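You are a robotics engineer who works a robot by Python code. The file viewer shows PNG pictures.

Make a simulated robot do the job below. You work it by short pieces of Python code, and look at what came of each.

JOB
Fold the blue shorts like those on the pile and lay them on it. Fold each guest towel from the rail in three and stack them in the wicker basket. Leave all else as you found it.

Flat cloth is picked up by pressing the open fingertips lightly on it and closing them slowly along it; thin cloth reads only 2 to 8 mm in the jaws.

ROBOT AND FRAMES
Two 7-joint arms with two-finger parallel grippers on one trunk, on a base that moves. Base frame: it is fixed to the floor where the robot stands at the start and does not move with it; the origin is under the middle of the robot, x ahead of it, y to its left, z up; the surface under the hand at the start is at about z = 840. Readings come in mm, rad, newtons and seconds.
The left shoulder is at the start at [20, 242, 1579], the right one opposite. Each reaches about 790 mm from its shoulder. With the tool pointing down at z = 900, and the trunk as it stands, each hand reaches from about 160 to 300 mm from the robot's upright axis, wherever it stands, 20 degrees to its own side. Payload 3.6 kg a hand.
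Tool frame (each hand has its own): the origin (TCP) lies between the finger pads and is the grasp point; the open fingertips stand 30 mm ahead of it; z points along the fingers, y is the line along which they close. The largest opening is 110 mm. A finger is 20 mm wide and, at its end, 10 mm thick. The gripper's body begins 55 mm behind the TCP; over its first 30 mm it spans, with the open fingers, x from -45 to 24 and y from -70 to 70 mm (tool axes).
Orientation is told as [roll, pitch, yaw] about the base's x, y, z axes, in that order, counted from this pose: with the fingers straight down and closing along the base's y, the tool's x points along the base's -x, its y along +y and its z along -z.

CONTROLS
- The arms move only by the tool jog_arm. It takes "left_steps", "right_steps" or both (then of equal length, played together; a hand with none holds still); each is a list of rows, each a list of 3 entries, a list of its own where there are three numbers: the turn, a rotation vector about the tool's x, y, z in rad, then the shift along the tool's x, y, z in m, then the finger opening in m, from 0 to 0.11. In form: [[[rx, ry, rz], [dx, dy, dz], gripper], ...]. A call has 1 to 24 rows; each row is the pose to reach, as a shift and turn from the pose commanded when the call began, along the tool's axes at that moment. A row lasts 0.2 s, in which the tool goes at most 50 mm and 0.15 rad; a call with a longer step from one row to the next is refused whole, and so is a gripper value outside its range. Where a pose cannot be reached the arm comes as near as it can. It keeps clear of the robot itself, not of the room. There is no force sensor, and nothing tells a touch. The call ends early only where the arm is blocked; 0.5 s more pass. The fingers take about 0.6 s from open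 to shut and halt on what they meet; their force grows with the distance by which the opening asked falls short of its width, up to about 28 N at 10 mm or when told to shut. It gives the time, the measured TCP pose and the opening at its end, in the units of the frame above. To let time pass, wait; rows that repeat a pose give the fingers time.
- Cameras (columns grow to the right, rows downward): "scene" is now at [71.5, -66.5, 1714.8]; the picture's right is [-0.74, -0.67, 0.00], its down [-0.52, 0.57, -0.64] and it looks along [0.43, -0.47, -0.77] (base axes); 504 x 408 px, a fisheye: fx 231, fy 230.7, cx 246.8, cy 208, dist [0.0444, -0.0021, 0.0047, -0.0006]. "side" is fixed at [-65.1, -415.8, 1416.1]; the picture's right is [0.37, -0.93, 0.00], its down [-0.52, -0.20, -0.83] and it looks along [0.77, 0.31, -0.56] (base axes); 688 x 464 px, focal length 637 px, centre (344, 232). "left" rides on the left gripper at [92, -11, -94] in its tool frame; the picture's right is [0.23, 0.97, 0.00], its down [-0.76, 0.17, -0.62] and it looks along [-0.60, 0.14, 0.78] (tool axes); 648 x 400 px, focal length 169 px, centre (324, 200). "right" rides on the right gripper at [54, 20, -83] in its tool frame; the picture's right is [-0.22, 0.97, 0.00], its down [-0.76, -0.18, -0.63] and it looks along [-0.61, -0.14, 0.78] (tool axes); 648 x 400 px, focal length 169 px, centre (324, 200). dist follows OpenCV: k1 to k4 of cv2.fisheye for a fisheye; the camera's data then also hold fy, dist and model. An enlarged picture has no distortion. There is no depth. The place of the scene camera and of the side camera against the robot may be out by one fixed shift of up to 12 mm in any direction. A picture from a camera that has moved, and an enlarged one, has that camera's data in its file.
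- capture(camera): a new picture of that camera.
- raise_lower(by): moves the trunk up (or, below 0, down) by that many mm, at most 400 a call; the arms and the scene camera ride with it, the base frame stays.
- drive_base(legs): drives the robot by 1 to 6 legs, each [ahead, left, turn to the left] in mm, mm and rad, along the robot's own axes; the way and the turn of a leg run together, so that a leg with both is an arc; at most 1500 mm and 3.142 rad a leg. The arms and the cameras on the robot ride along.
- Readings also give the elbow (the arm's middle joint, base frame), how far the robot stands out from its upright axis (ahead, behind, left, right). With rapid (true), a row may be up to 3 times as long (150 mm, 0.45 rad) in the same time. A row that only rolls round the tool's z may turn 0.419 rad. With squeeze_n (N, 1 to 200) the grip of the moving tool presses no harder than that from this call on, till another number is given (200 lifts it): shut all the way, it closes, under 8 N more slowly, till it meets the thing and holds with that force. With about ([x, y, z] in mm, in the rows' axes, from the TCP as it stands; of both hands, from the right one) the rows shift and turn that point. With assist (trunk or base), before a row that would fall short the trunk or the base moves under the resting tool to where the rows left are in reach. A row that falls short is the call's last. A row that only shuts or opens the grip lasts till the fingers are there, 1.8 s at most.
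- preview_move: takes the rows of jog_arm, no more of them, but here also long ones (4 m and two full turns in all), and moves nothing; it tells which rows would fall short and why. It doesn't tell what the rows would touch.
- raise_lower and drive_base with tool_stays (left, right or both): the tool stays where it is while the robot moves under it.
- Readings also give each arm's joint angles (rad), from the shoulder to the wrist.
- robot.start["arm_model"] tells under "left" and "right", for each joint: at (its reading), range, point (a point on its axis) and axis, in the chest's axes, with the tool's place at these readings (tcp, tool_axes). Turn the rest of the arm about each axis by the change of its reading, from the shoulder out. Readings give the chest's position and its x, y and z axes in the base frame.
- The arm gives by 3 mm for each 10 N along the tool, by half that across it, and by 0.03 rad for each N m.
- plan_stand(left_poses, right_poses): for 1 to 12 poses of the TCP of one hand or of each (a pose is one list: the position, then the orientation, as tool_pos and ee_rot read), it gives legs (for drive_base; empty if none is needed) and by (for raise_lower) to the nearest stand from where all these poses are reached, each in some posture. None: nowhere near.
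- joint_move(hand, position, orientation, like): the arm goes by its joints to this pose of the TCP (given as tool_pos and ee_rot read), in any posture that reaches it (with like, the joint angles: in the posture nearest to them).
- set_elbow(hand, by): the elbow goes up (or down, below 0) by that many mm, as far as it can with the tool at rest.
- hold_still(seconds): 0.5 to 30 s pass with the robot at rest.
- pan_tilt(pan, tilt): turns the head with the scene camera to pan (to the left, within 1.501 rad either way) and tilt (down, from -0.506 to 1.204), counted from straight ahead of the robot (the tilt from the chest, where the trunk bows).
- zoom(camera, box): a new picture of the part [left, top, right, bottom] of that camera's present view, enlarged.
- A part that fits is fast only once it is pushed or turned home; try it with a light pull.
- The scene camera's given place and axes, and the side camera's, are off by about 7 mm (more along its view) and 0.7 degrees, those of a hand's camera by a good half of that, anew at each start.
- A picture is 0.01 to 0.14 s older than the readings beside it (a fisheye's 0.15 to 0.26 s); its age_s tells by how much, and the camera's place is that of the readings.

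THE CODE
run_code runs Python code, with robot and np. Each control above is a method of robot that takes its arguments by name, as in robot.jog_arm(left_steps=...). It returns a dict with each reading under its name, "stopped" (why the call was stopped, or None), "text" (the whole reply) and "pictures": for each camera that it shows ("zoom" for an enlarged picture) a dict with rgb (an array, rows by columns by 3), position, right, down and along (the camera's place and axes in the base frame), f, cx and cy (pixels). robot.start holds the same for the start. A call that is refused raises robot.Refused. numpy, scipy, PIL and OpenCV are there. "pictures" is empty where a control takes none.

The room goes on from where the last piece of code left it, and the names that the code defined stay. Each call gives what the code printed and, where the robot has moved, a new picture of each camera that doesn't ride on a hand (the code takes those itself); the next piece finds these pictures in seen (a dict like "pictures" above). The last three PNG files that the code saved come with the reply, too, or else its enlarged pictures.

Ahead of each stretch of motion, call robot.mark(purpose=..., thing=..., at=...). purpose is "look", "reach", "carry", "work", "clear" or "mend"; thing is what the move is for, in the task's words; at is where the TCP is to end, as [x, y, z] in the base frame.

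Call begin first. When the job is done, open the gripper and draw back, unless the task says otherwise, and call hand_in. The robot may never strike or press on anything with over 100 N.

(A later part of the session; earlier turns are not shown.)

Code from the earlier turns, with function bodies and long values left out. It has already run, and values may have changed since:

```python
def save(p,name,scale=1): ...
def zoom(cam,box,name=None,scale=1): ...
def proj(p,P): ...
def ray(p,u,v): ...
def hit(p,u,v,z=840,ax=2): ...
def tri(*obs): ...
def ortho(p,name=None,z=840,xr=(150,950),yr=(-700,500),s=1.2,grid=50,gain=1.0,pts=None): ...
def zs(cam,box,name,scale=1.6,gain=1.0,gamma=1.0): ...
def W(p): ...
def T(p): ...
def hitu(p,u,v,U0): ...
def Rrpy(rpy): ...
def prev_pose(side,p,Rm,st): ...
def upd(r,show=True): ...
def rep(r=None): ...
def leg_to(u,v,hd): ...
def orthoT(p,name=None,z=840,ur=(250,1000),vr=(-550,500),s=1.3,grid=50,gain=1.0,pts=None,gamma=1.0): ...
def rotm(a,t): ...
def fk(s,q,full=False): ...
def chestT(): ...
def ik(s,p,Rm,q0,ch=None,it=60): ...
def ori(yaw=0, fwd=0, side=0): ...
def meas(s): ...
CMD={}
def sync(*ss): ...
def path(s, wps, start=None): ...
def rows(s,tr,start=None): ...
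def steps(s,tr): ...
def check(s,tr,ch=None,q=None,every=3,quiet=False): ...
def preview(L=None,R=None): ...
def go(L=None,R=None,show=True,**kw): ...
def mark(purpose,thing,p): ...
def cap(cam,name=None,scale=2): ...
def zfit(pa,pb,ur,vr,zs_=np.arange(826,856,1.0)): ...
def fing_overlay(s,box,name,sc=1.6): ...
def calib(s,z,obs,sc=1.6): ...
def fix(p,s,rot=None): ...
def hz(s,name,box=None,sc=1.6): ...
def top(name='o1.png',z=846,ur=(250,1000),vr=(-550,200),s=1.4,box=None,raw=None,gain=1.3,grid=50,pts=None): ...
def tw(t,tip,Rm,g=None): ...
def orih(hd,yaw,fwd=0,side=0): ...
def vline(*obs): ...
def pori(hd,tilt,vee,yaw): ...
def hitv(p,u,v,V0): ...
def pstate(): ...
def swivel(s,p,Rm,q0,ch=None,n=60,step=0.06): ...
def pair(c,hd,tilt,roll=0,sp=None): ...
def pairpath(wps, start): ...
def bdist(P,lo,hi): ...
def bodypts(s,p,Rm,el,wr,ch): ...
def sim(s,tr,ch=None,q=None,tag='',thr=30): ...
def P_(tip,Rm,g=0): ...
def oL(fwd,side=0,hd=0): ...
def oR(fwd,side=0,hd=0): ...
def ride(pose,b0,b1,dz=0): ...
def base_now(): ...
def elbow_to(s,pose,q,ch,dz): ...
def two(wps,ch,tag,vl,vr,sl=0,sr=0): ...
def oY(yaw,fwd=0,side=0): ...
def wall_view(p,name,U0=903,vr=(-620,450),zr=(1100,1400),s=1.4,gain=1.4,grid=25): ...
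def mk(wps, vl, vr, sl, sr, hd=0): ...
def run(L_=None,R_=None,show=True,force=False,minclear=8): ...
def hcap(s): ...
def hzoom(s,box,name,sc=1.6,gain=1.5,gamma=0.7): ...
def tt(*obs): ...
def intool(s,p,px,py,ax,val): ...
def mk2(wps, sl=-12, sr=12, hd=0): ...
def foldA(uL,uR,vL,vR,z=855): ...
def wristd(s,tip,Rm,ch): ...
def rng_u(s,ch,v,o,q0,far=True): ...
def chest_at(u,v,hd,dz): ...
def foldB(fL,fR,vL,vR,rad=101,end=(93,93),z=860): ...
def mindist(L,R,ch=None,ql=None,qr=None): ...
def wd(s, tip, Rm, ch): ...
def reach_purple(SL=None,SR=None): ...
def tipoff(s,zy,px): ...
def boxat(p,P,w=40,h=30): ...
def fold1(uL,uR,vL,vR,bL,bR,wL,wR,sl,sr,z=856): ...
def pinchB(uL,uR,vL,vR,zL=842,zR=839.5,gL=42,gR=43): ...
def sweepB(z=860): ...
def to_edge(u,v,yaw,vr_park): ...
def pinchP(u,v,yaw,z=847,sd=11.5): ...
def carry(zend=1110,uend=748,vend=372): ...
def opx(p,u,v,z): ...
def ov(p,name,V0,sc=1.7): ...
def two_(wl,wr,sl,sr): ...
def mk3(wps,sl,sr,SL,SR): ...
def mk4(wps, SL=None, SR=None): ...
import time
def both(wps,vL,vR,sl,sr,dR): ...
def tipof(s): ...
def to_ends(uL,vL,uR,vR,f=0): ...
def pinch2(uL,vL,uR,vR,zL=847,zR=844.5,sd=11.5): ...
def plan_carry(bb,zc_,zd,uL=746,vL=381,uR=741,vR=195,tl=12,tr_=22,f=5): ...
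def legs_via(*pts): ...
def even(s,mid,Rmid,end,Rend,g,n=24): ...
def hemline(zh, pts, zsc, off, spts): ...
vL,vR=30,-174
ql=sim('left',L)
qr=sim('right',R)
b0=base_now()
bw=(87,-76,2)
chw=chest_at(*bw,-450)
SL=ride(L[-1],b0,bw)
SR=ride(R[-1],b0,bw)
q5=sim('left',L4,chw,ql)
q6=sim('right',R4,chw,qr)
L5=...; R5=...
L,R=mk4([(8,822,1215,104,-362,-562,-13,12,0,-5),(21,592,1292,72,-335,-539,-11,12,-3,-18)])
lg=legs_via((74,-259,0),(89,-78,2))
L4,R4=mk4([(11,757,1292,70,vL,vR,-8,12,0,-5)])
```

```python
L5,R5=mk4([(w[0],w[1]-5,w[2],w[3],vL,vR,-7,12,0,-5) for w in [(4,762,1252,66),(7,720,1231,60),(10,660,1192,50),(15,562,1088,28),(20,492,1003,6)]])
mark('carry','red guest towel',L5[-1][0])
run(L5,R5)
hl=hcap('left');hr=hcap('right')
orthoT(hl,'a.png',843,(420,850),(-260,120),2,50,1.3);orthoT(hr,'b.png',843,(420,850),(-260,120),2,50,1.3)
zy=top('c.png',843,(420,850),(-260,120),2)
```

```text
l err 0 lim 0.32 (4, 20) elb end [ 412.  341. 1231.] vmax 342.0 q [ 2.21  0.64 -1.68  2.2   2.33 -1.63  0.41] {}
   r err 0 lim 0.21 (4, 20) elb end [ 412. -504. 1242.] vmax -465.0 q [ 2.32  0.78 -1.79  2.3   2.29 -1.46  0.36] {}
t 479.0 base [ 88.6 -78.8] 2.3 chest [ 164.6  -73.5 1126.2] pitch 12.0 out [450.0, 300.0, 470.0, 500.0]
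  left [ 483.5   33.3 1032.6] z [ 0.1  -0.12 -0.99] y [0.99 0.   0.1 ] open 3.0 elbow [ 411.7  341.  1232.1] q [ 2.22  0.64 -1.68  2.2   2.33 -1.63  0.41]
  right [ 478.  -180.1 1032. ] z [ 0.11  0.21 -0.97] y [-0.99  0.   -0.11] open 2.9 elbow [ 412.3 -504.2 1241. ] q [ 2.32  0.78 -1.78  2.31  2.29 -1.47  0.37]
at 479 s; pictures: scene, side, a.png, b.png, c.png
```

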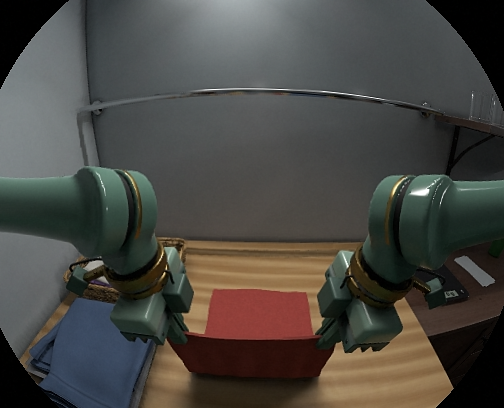

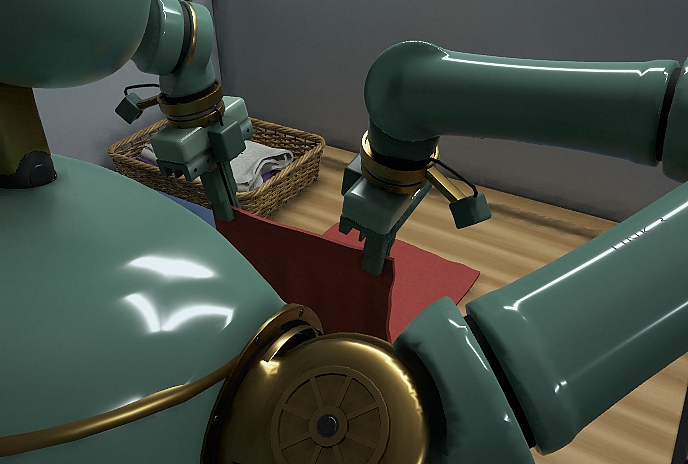

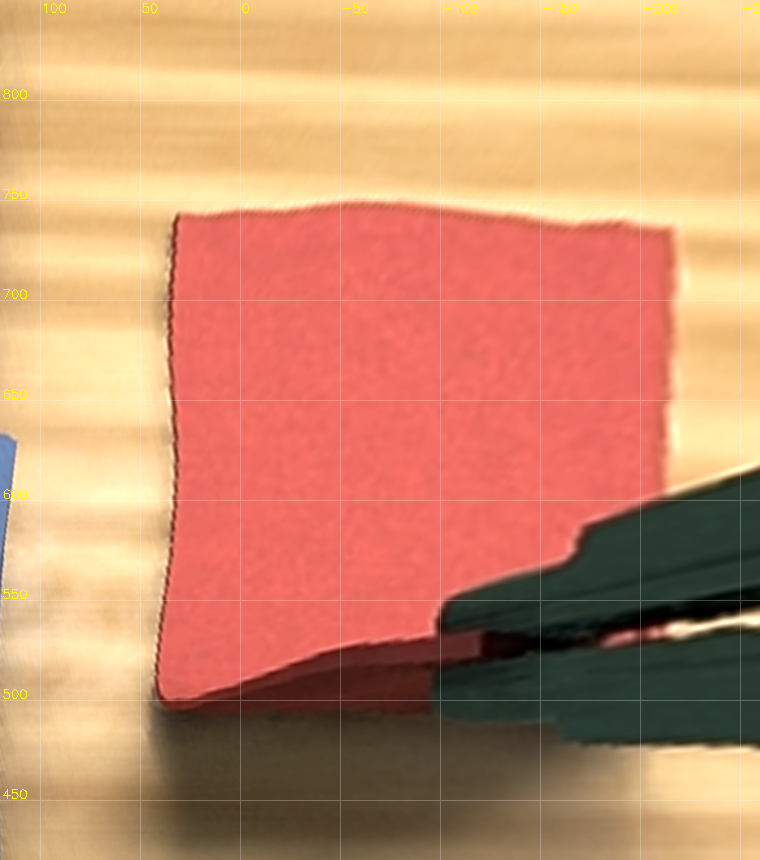

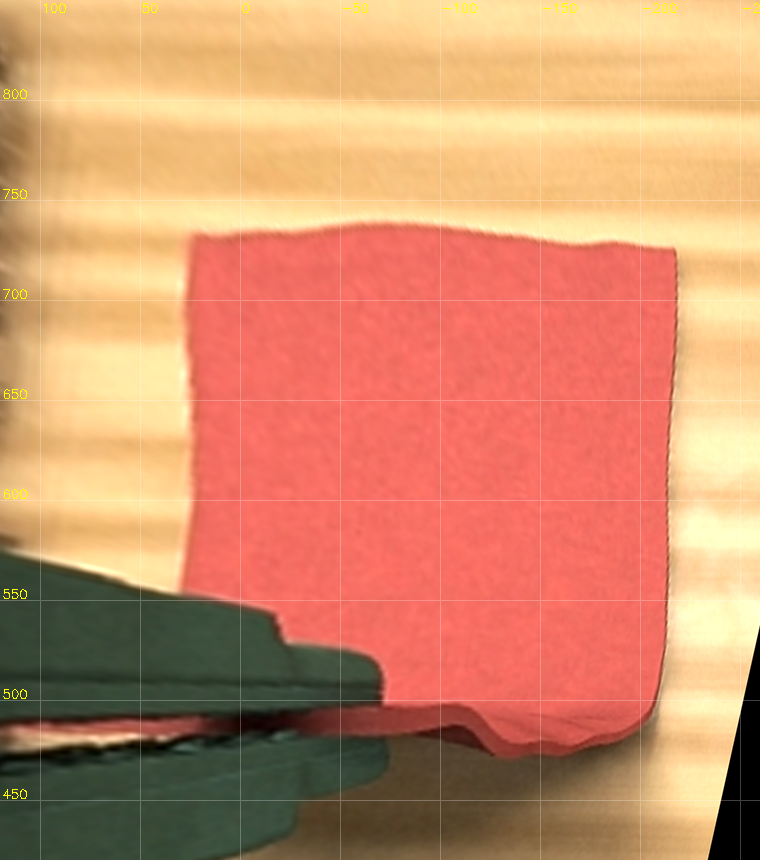

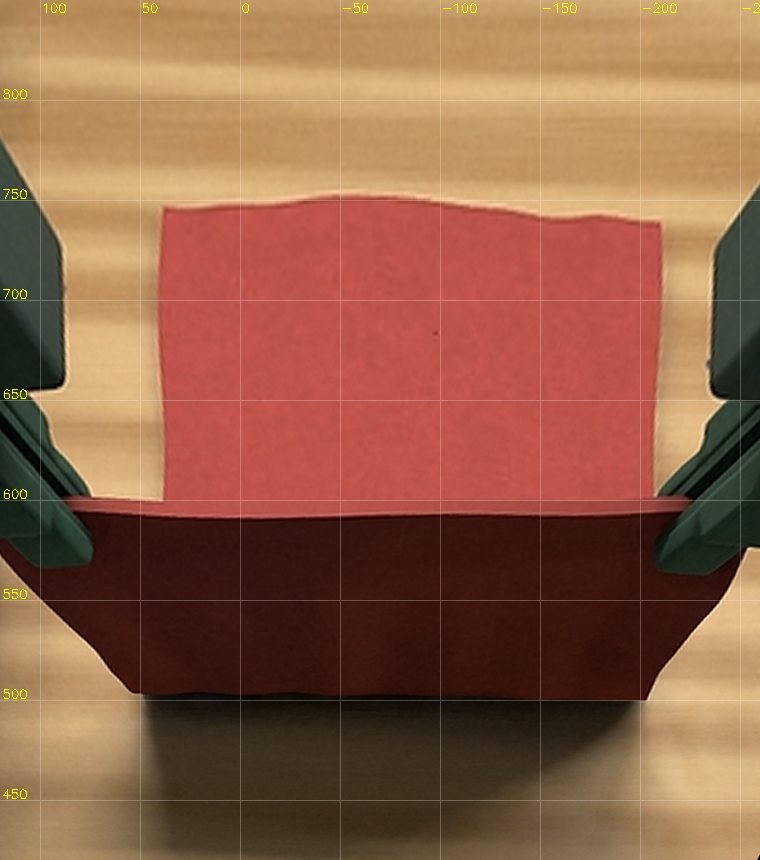

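```python
L,R=mk4([(4,454,973,-6,18,-186,-7,12,0,-13),(9,524,926,-15,13,-191,-7,12,0,-13),(14,573,857,-25,11,-193,-7,12,0,-14)])
sim('left',L);sim('right',R)
mark('work','red guest towel',L[-1][0])
if run(L,R,show=False):
    hl=hcap('left');hr=hcap('right')
    zl=hzoom('left',[215,115,385,230],'a.png',1.6,1.5,0.8);zr=hzoom('right',[300,60,480,180],'b.png',1.6,1.5,0.8)
    zy=top('c.png',848,(380,800),(-260,120),2)
```

```text
l err 0 lim 0.25 (5, 14) elb end [ 476.  251. 1107.] vmax 339.0 q [ 1.74  0.32 -1.74  1.3   2.61 -1.88 -0.04] {'bn': (18, 'cam', 14), 'br': (18, 'cam', 14)}
   r err 0 lim 0.17 (4, 3) elb end [ 472. -456. 1124.] vmax -456.0 q [ 1.81  0.6  -1.84  1.56  2.6  -1.68 -0.13] {}
   l err 0 lim 0.25 (5, 14) elb end [ 476.  251. 1107.] vmax 339.0 q [ 1.74  0.32 -1.74  1.3   2.61 -1.88 -0.04] {'bn': (18, 'cam', 14), 'br': (18, 'cam', 14)}
   r err 0 lim 0.17 (4, 3) elb end [ 472. -456. 1124.] vmax -456.0 q [ 1.81  0.6  -1.84  1.56  2.6  -1.68 -0.13] {}
at 482 s; pictures: scene, side, a.png, b.png, c.png
```

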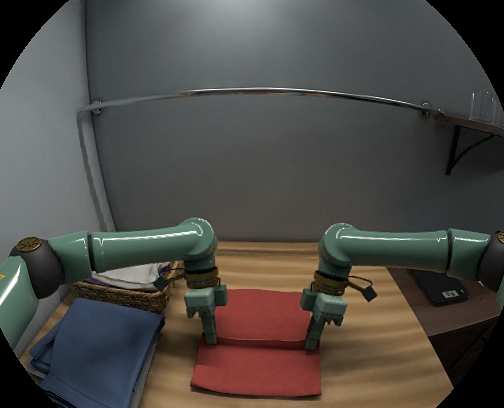

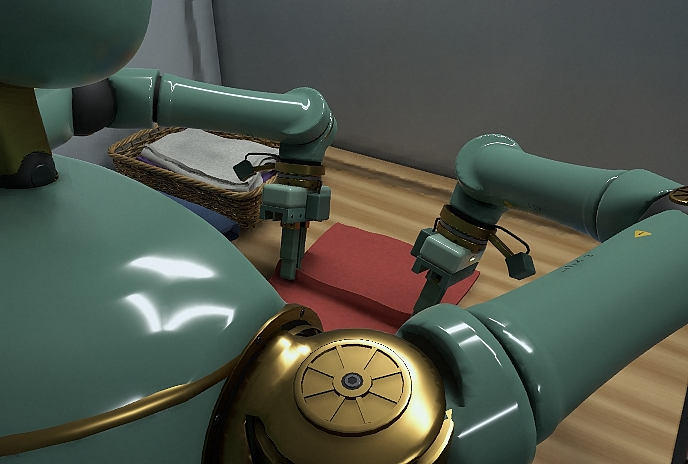

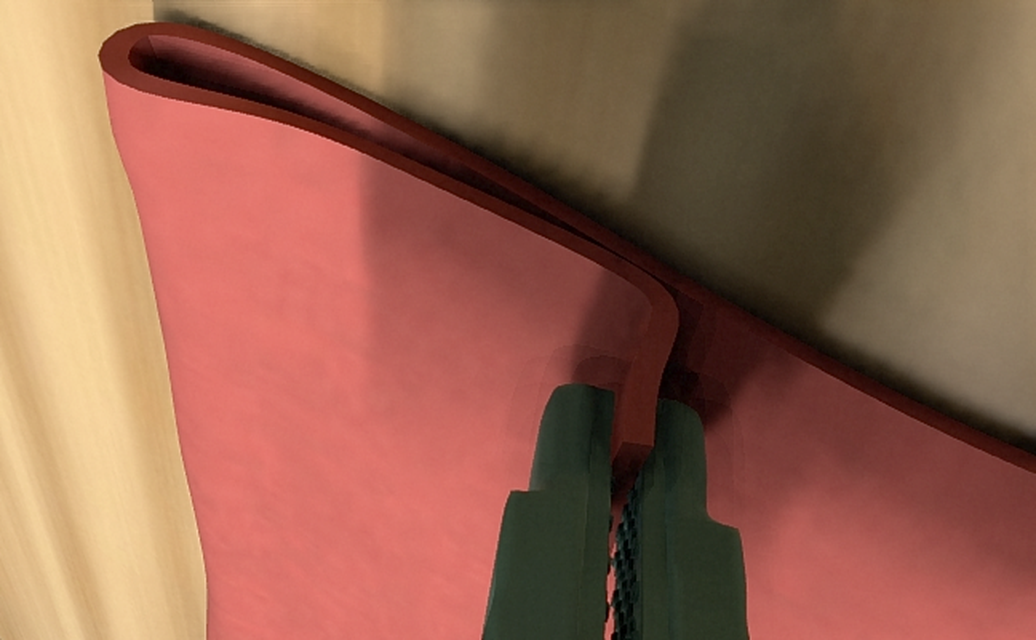

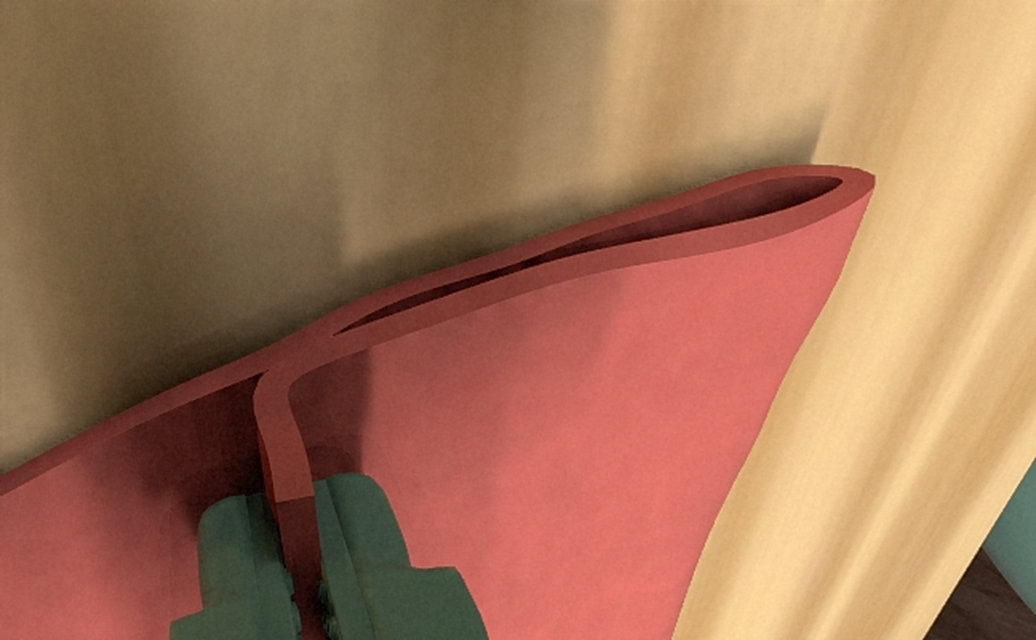

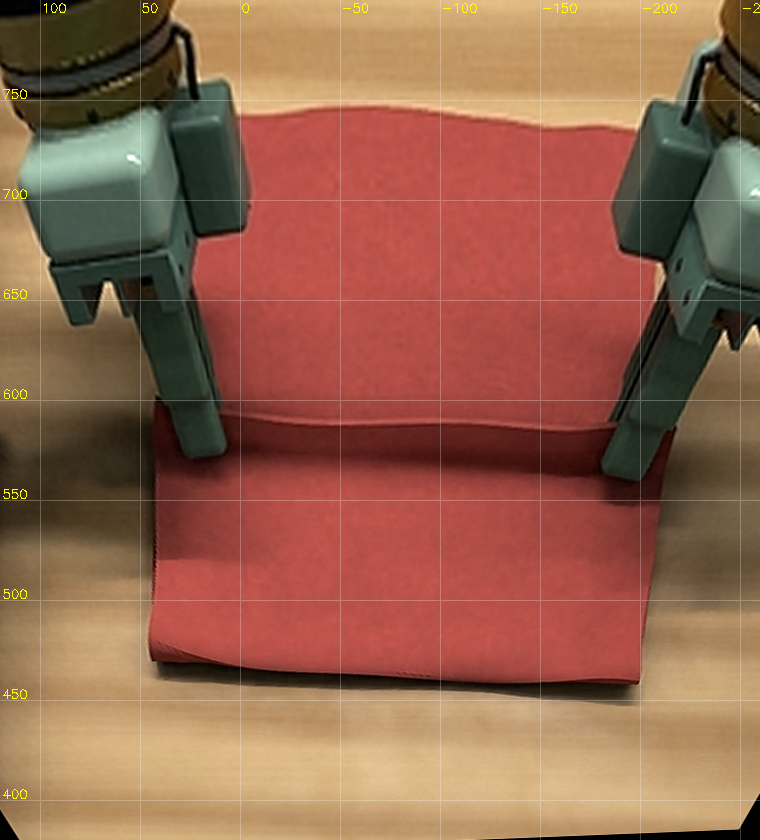

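```python
B=[]
for s,o,sd,b,w in (('left',oL,-7,727,18),('right',oR,12,714,-201)):
    t0=tipof(s);u,v=t0[:2]
    B.append(path(s,[tw(3,[u+10,v,862],o(-24,sd*.9),22),tw(6,[u+53,v*.7+w*.3,878],o(-17,sd*.5),34),tw(13,[b,w,865],o(-2,0),42)]))
mark('reach','red guest towel',B[0][-1][0])
run(*B,show=False)
hl=hcap('left');hr=hcap('right')
orthoT(hl,'a.png',845,(400,800),(-100,120),2.2,50,1.2);orthoT(hr,'b.png',845,(400,800),(-260,-40),2.2,50,1.2)
zy=top('c.png',848,(380,800),(-260,120),2)
```

```text
l err 0 lim 0.23 (5, 3) elb end [ 488.  161. 1133.] vmax 249.0 q [ 1.85  0.02 -1.96  0.73  2.44 -1.67 -0.44] {'bn': (19, 'cam', 1), 'br': (18, 'cam', 1)}
   r err 0 lim 0.25 (5, 3) elb end [ 499. -371. 1158.] vmax -371.0 q [ 1.94  0.31 -2.03  1.11  2.39 -1.55 -0.37] {}
at 486 s; pictures: scene, side, a.png, b.png, c.png
```

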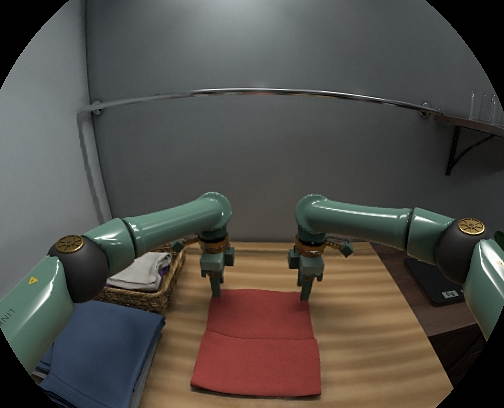

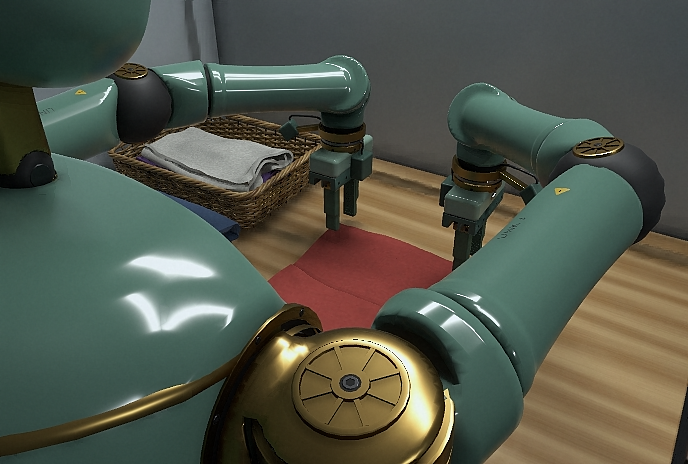

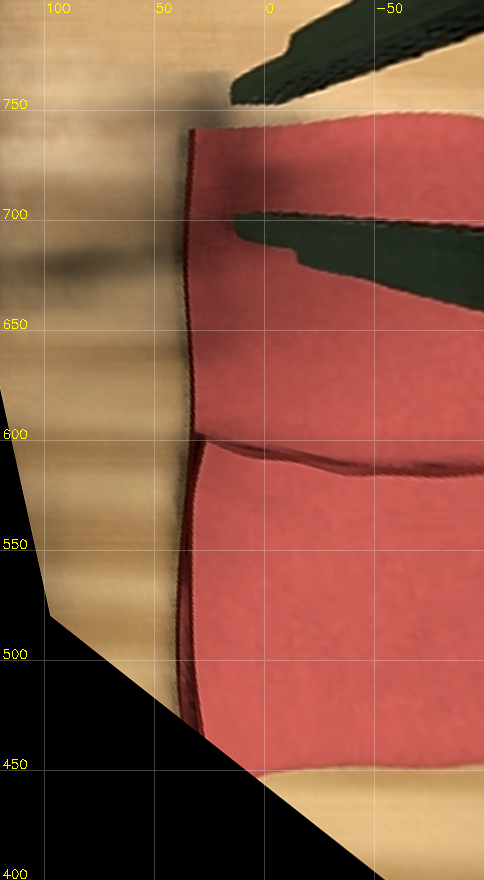

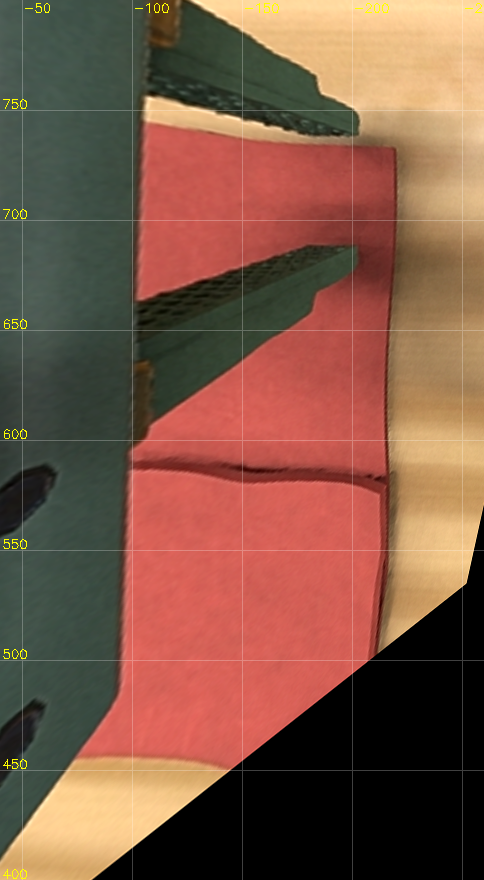

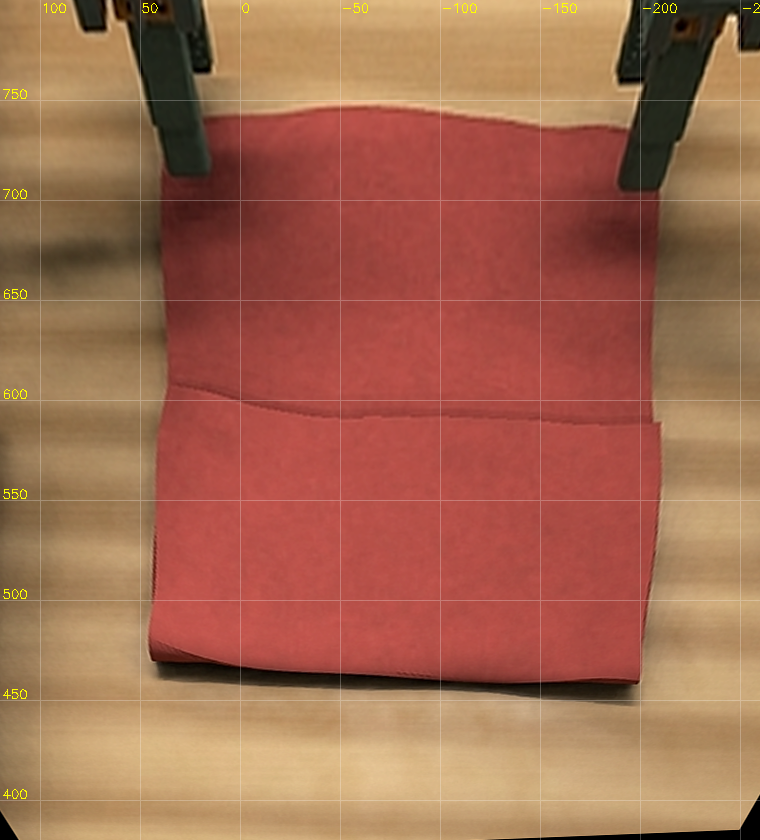

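```python
mark('reach','red guest towel',[711,19,872])
ok=pinchB(726,717.5,19,-203);print(ok)
zl=hz('left','a.png');zr=hz('right','b.png')
zy=top('c.png',848,(380,800),(-260,120),2)
```

```text
l err 0 lim 0.43 (2, 4) elb end [ 487.  161. 1104.] vmax 165.0 q [ 1.74  0.03 -1.78  0.7   2.26 -1.74 -0.42] {'br': (18, 'cam', 4)}
   r err 0 lim 0.56 (5, 1) elb end [ 501. -371. 1126.] vmax -371.0 q [ 1.82  0.31 -1.9   1.05  2.28 -1.61 -0.36] {}
defl {'left': np.float64(2.428553352544327), 'right': np.float64(1.6285533525443725)}
   l err 0 lim 0.43 (2, 1) elb end [ 486.  186. 1110.] vmax 186.0 q [ 1.76  0.11 -1.79  0.88  2.24 -1.7  -0.33] {'br': (18, 'cam', 1)}
   r err 0 lim 0.59 (5, 1) elb end [ 497. -387. 1131.] vmax -373.0 q [ 1.84  0.36 -1.91  1.18  2.24 -1.58 -0.29] {}
t 489.3 base [ 88.6 -78.8] 2.3 chest [ 164.   -73.4 1126.4] pitch 11.9 out [680.0, 300.0, 320.0, 400.0]
  left [711.1  19.2 875.7] z [-0.03 -0.   -1.  ] y [ 1.    0.   -0.03] open 5.5 elbow [ 486.6  189.6 1111. ] q [ 1.76  0.12 -1.77  0.9   2.23 -1.71 -0.32]
  right [ 701.5 -202.4  871.8] z [-0.03  0.   -1.  ] y [-1.    0.    0.03] open 8.8 elbow [ 497.5 -387.6 1131. ] q [ 1.84  0.36 -1.9   1.18  2.24 -1.59 -0.28]
True
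at 489 s; pictures: scene, side, a.png, b.png, c.png
```

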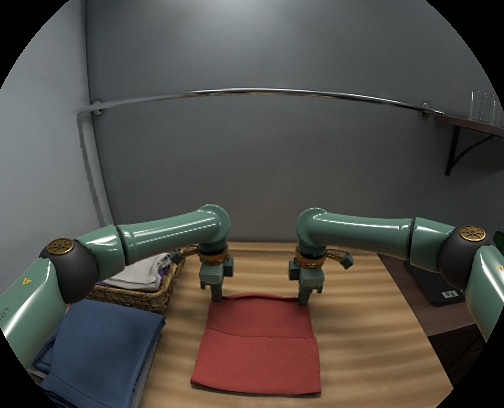

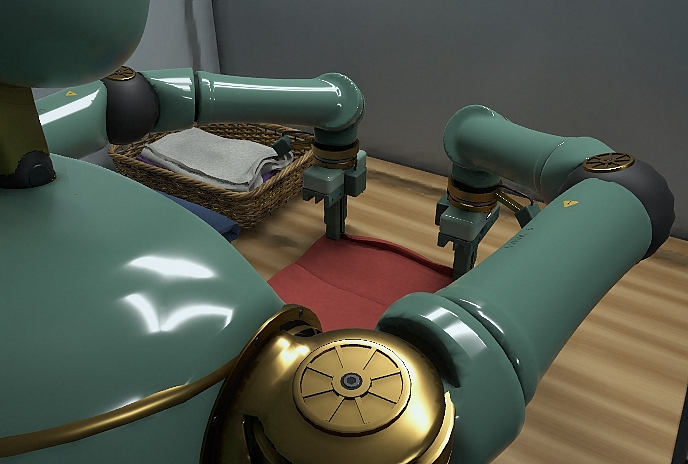

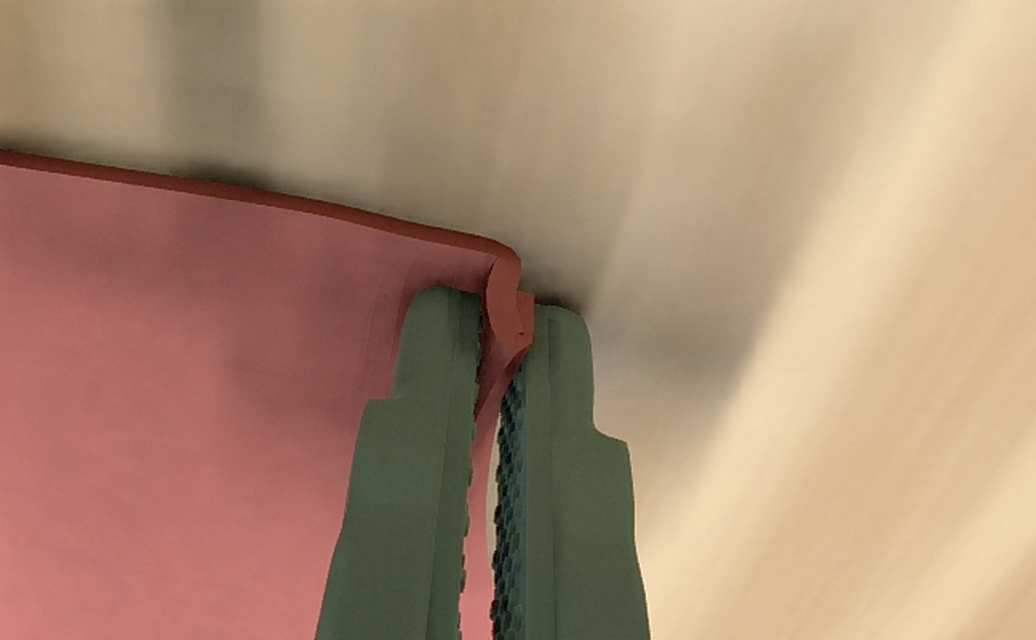

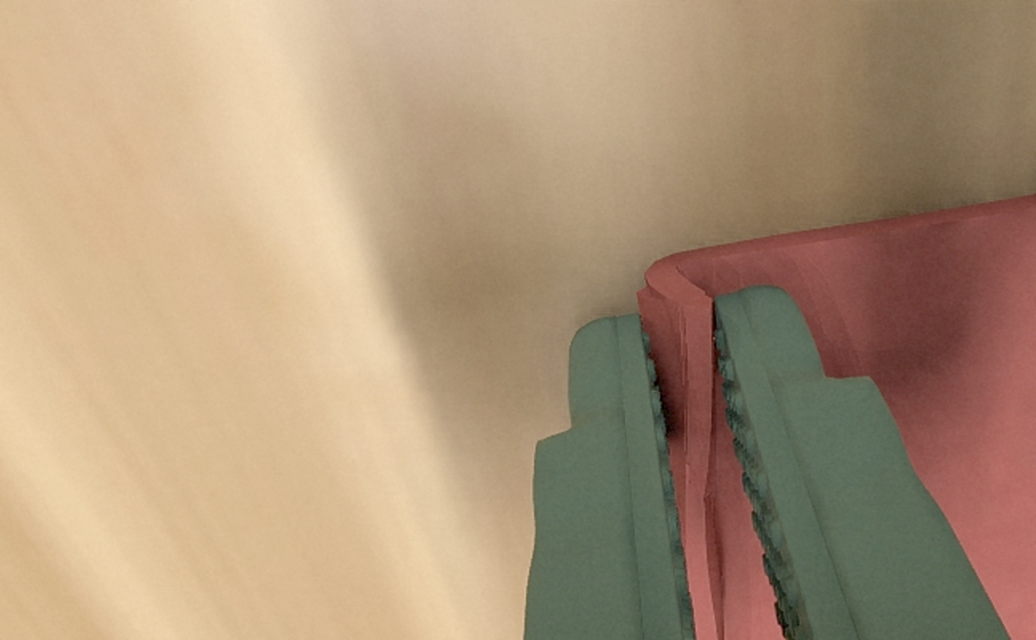

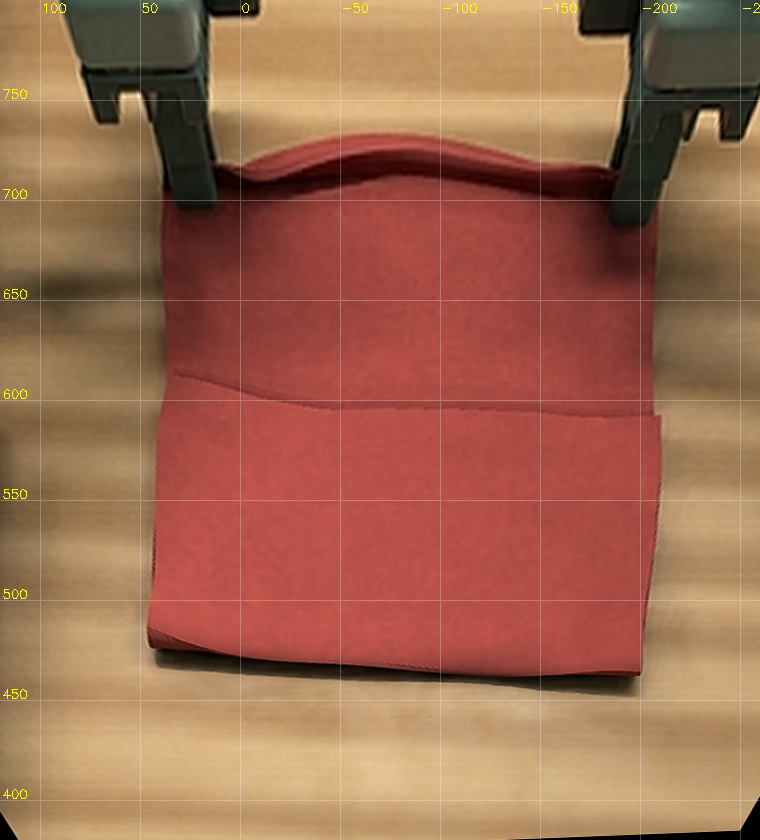

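```python
L,R=foldB(618,602,22,-198,95,(92,98),861)
mark('work','red guest towel',L[-1][0])
if run(L,R,show=False):
    zl=hzoom('left',[235,110,440,240],'a.png',1.6,1.3,0.9);zr=hzoom('right',[215,75,420,205],'b.png',1.6,1.3,0.9)
    zy=top('c.png',852,(380,800),(-260,120),2)
```

```text
l err 0 lim 0.27 (4, 15) elb end [ 458.  295. 1159.] vmax 299.0 q [ 1.94  0.46 -1.95  2.25  1.57 -1.58  0.74] {}
   r err 0 lim 0.08 (4, 15) elb end [ 463. -463. 1174.] vmax -392.0 q [ 2.02  0.62 -2.06  2.44  1.52 -1.57  0.85] {}
at 493 s; pictures: scene, side, a.png, b.png, c.png
```

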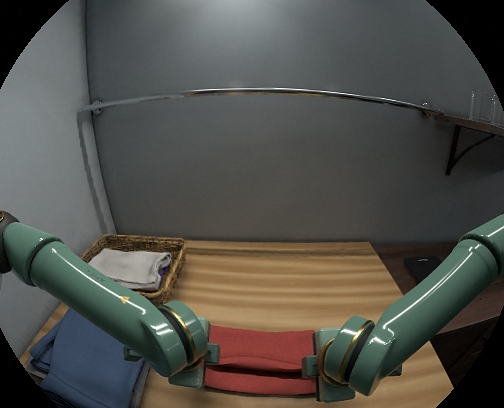

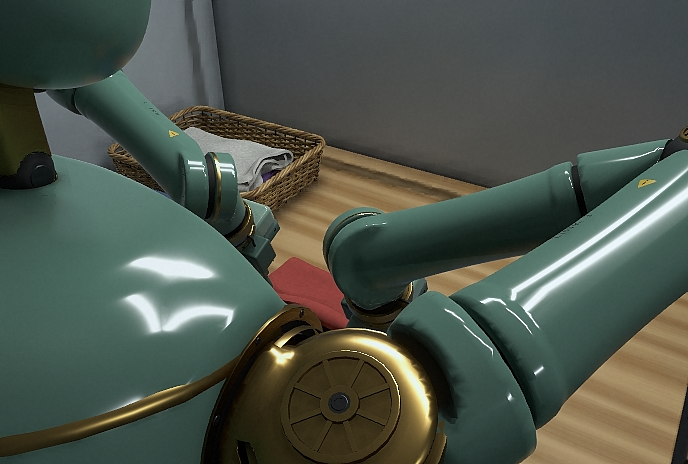

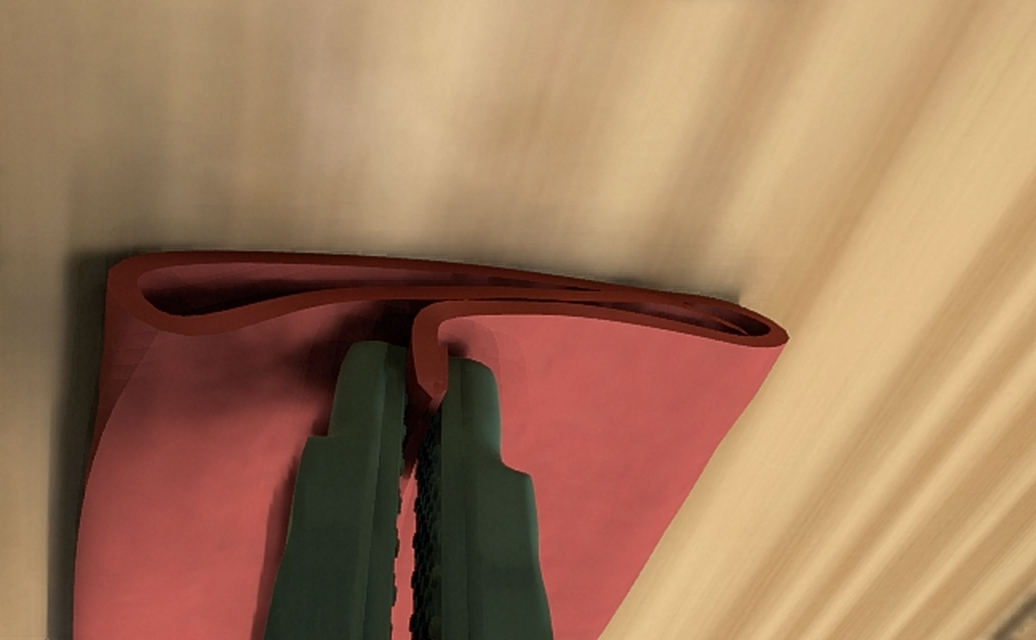

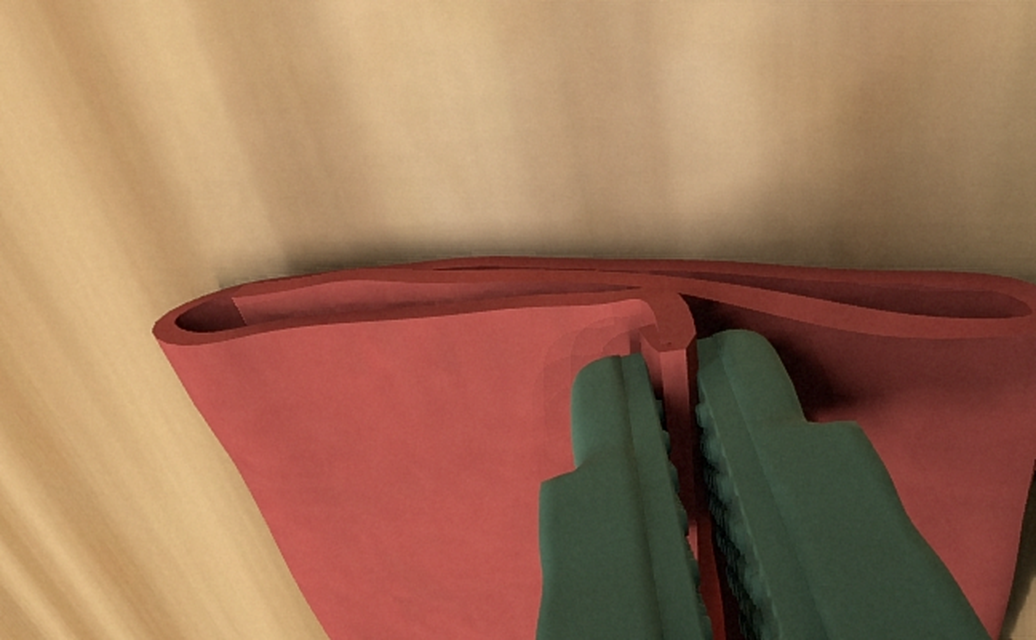

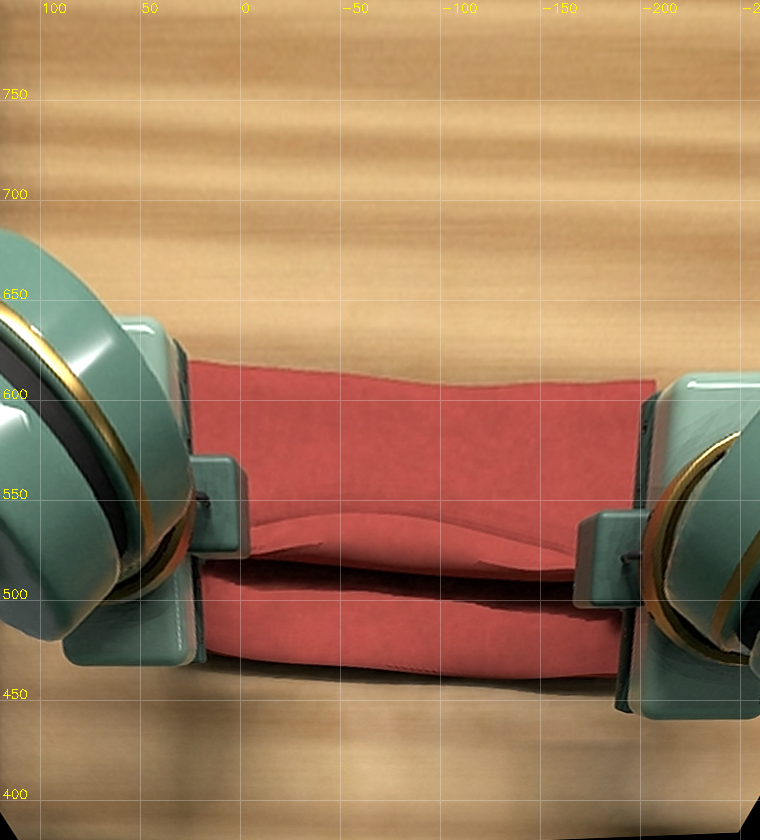

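```python
L,R=sweepB(861)
mark('work','red guest towel',L[-1][0])
if run(L,R,show=False):
    hl=hcap('left');hr=hcap('right')
    zl=hzoom('left',[260,110,500,260],'a.png',1.6,1.3,0.9);zr=hzoom('right',[150,75,390,225],'b.png',1.6,1.3,0.9)
    zy=top('c.png',852,(380,700),(-260,120),2.4)
```

```text
l err 0 lim 0.28 (4, 1) elb end [ 454.  299. 1178.] vmax 299.0 q [ 2.01  0.48 -1.93  2.22  2.02 -1.48  0.52] {}
   r err 0 lim 0.09 (4, 1) elb end [ 459. -460. 1203.] vmax -457.0 q [ 2.14  0.6  -2.08  2.4   1.93 -1.36  0.58] {}
at 496 s; pictures: scene, side, a.png, b.png, c.png
```

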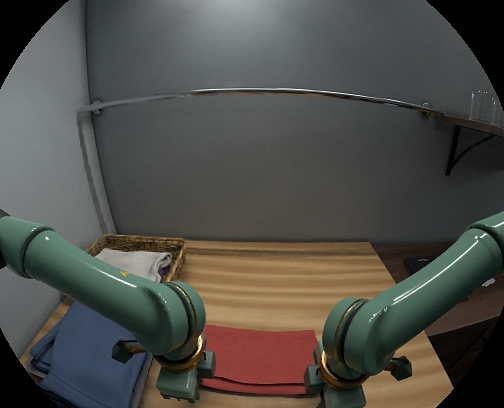

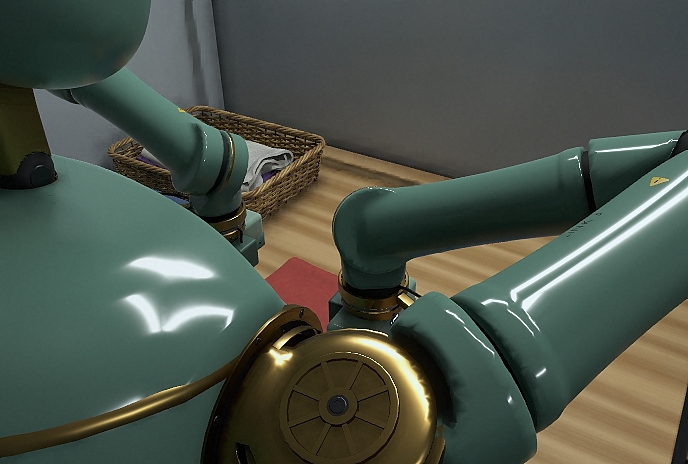

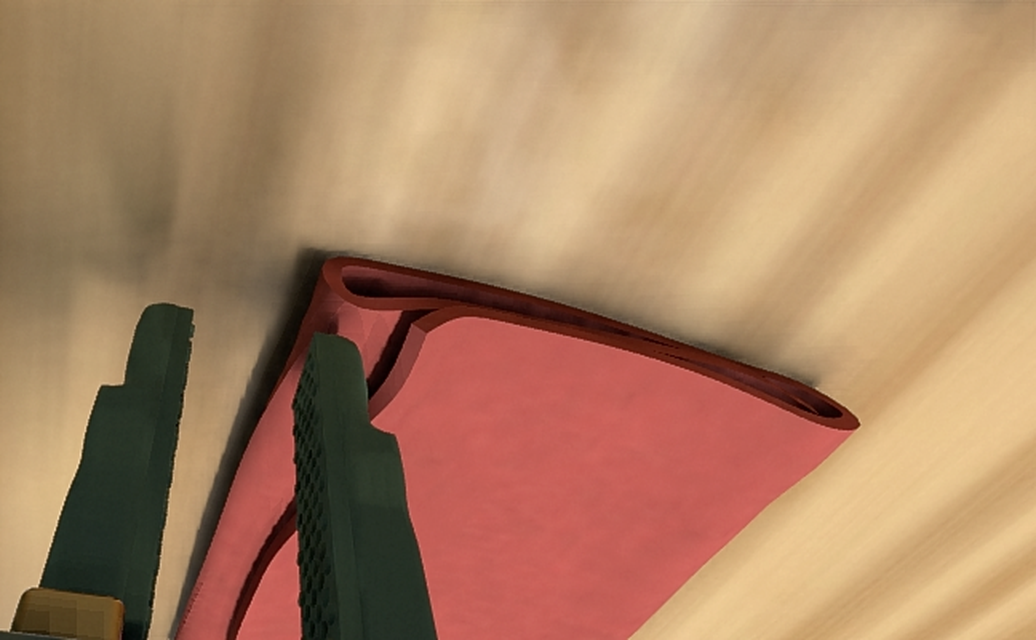

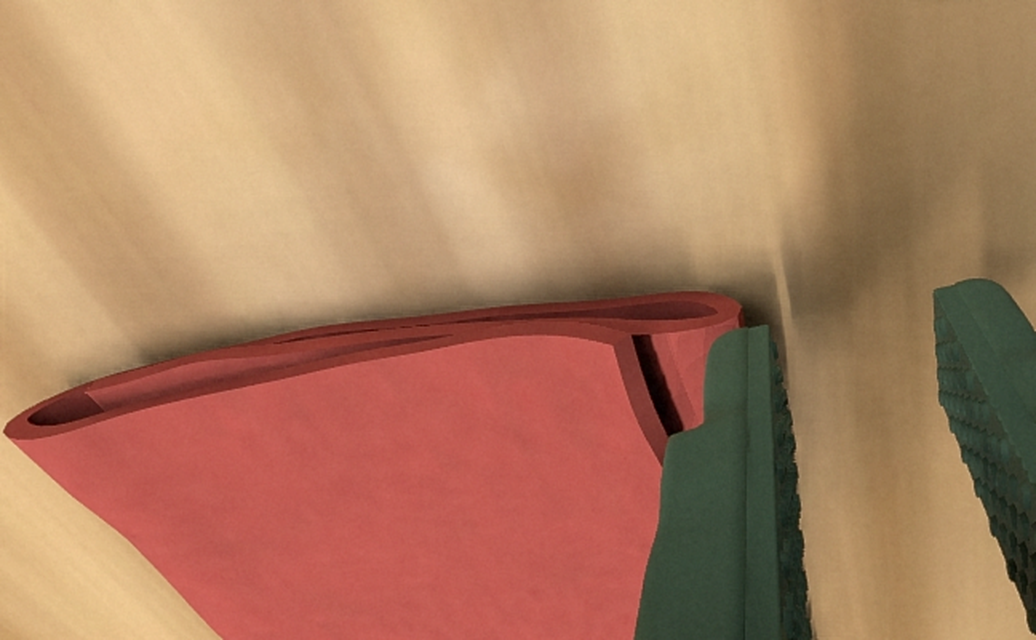

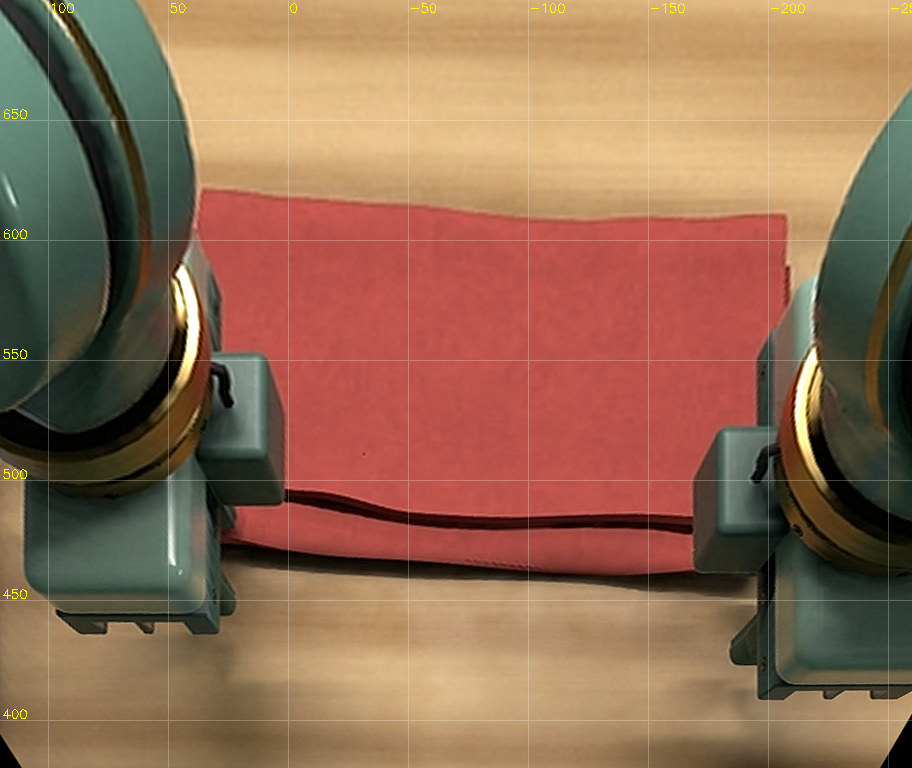

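```python
L,R=to_ends(545,20,531,-196,0)
mark('reach','red guest towel',L[-1][0])
if run(L,R):
    hl=hcap('left');hr=hcap('right')
    orthoT(hl,'a.png',846,(420,670),(-100,120),3,50,1.2);orthoT(hr,'b.png',846,(420,670),(-280,-60),3,50,1.2)
```

```text
l err 0 lim 0.3 (4, 1) elb end [ 444.  314. 1191.] vmax 314.0 q [ 2.07  0.53 -2.03  1.95  2.09 -1.19  1.6 ] {}
   r err 0 lim 0.11 (4, 1) elb end [ 441. -489. 1202.] vmax -464.0 q [ 2.16  0.71 -2.14  2.11  2.03 -1.14  1.62] {}
t 499.8 base [ 88.6 -78.8] 2.3 chest [ 165.2  -73.5 1125.2] pitch 12.1 out [510.0, 300.0, 440.0, 490.0]
  left [546.1  26.4 903.2] z [ 0.   -0.19 -0.98] y [-0.    0.98 -0.19] open 48.1 elbow [ 443.1  310.  1200. ] q [ 2.11  0.51 -2.07  1.94  2.11 -1.14  1.57]
  right [ 531.5 -202.2  900.7] z [ 0.    0.19 -0.98] y [0.   0.98 0.19] open 48.3 elbow [ 440.6 -484.3 1209.1] q [ 2.2   0.69 -2.18  2.11  2.04 -1.1   1.61]
at 500 s; pictures: scene, side, a.png, b.png
```

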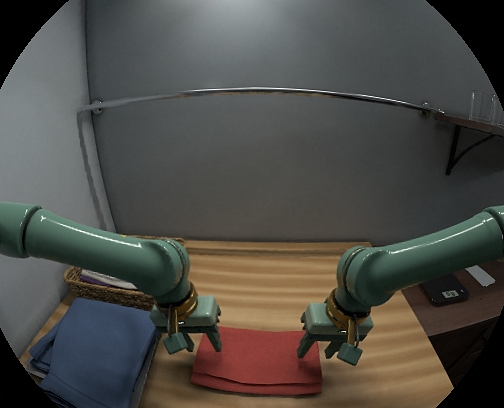

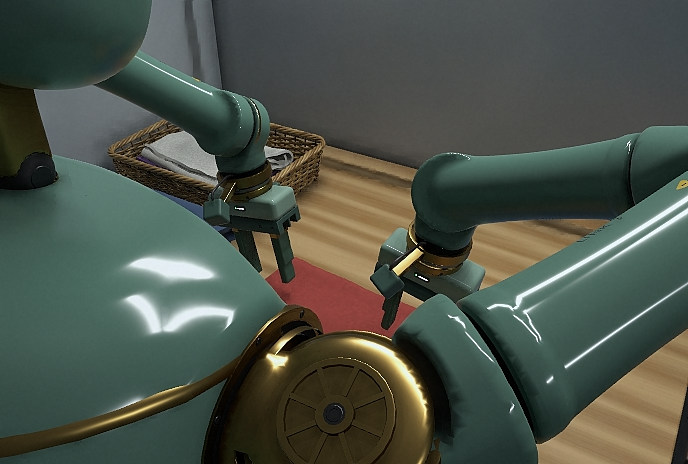

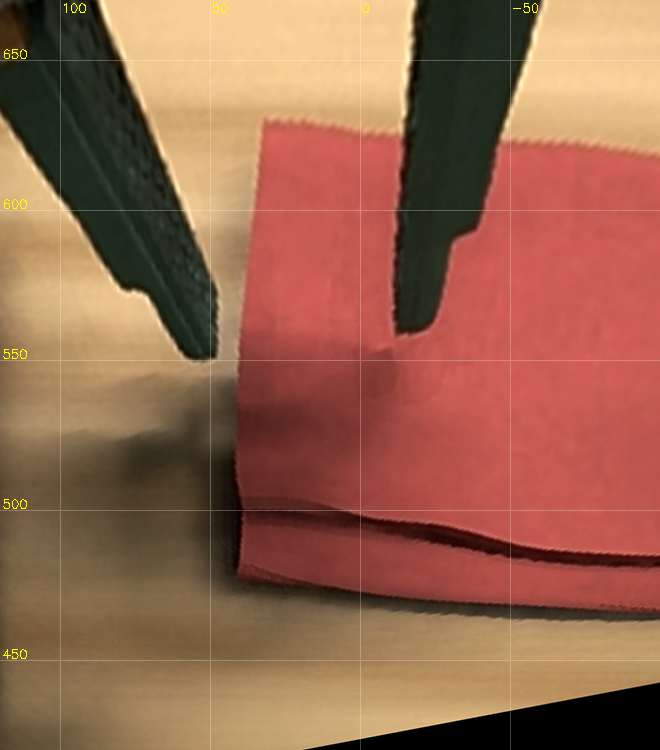

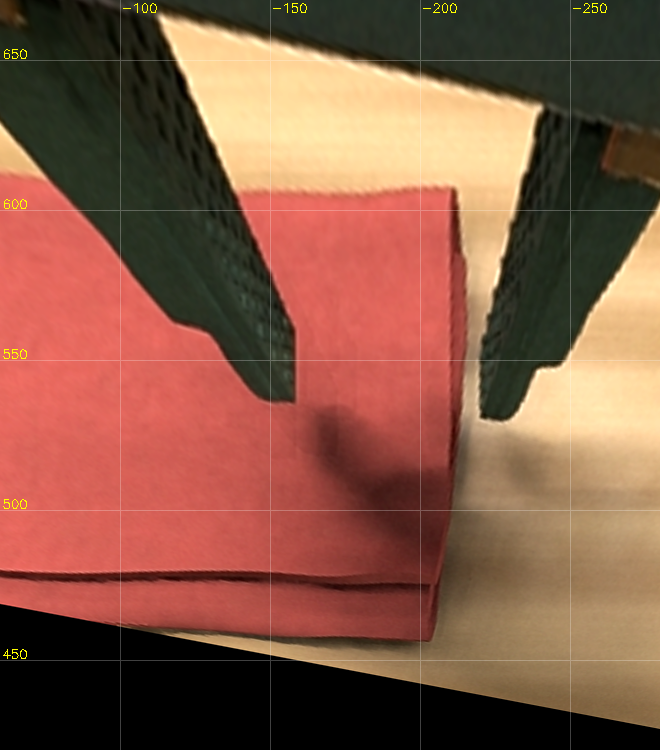

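```python
mark('reach','red guest towel',[548,12,879])
print(pinch2(548,22.5,530,-196))
zl=hz('left','a.png');zr=hz('right','b.png');zy=top('c.png',852,(380,700),(-260,120),2.4)
```

```text
l err 0 lim 0.48 (3, 4) elb end [ 448.  311. 1182.] vmax 311.0 q [ 2.05  0.51 -2.09  1.93  2.03 -1.1   1.56] {'pile': (10, 'body', 4)}
   r err 0 lim 0.37 (3, 4) elb end [ 447. -485. 1191.] vmax -485.0 q [ 2.12  0.69 -2.19  2.1   1.94 -1.05  1.61] {}
defl {'left': np.float64(1.602258861375276), 'right': np.float64(0.9022588613752305)}
   l err 0 lim 0.47 (3, 1) elb end [ 456.  290. 1188.] vmax 308.0 q [ 2.05  0.44 -2.09  1.9   2.05 -1.12  1.6 ] {'pile': (11, 'body', 1)}
   r err 0 lim 0.35 (3, 1) elb end [ 458. -461. 1202.] vmax -461.0 q [ 2.14  0.6  -2.21  2.08  1.96 -1.04  1.65] {}
t 502.6 base [ 88.6 -78.8] 2.3 chest [ 164.6  -73.5 1125.8] pitch 12.0 out [510.0, 300.0, 430.0, 470.0]
  left [548.6  12.5 880.7] z [ 0.   -0.18 -0.98] y [-0.    0.98 -0.18] open 11.4 elbow [ 453.9  293.6 1187.9] q [ 2.06  0.45 -2.08  1.9   2.05 -1.11  1.6 ]
  right [ 530.2 -186.3  876. ] z [ 0.    0.17 -0.98] y [0.01 0.98 0.17] open 12.9 elbow [ 457.4 -463.1 1200.9] q [ 2.14  0.61 -2.21  2.08  1.96 -1.04  1.66]
True
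at 503 s; pictures: scene, side, a.png, b.png, c.png
```

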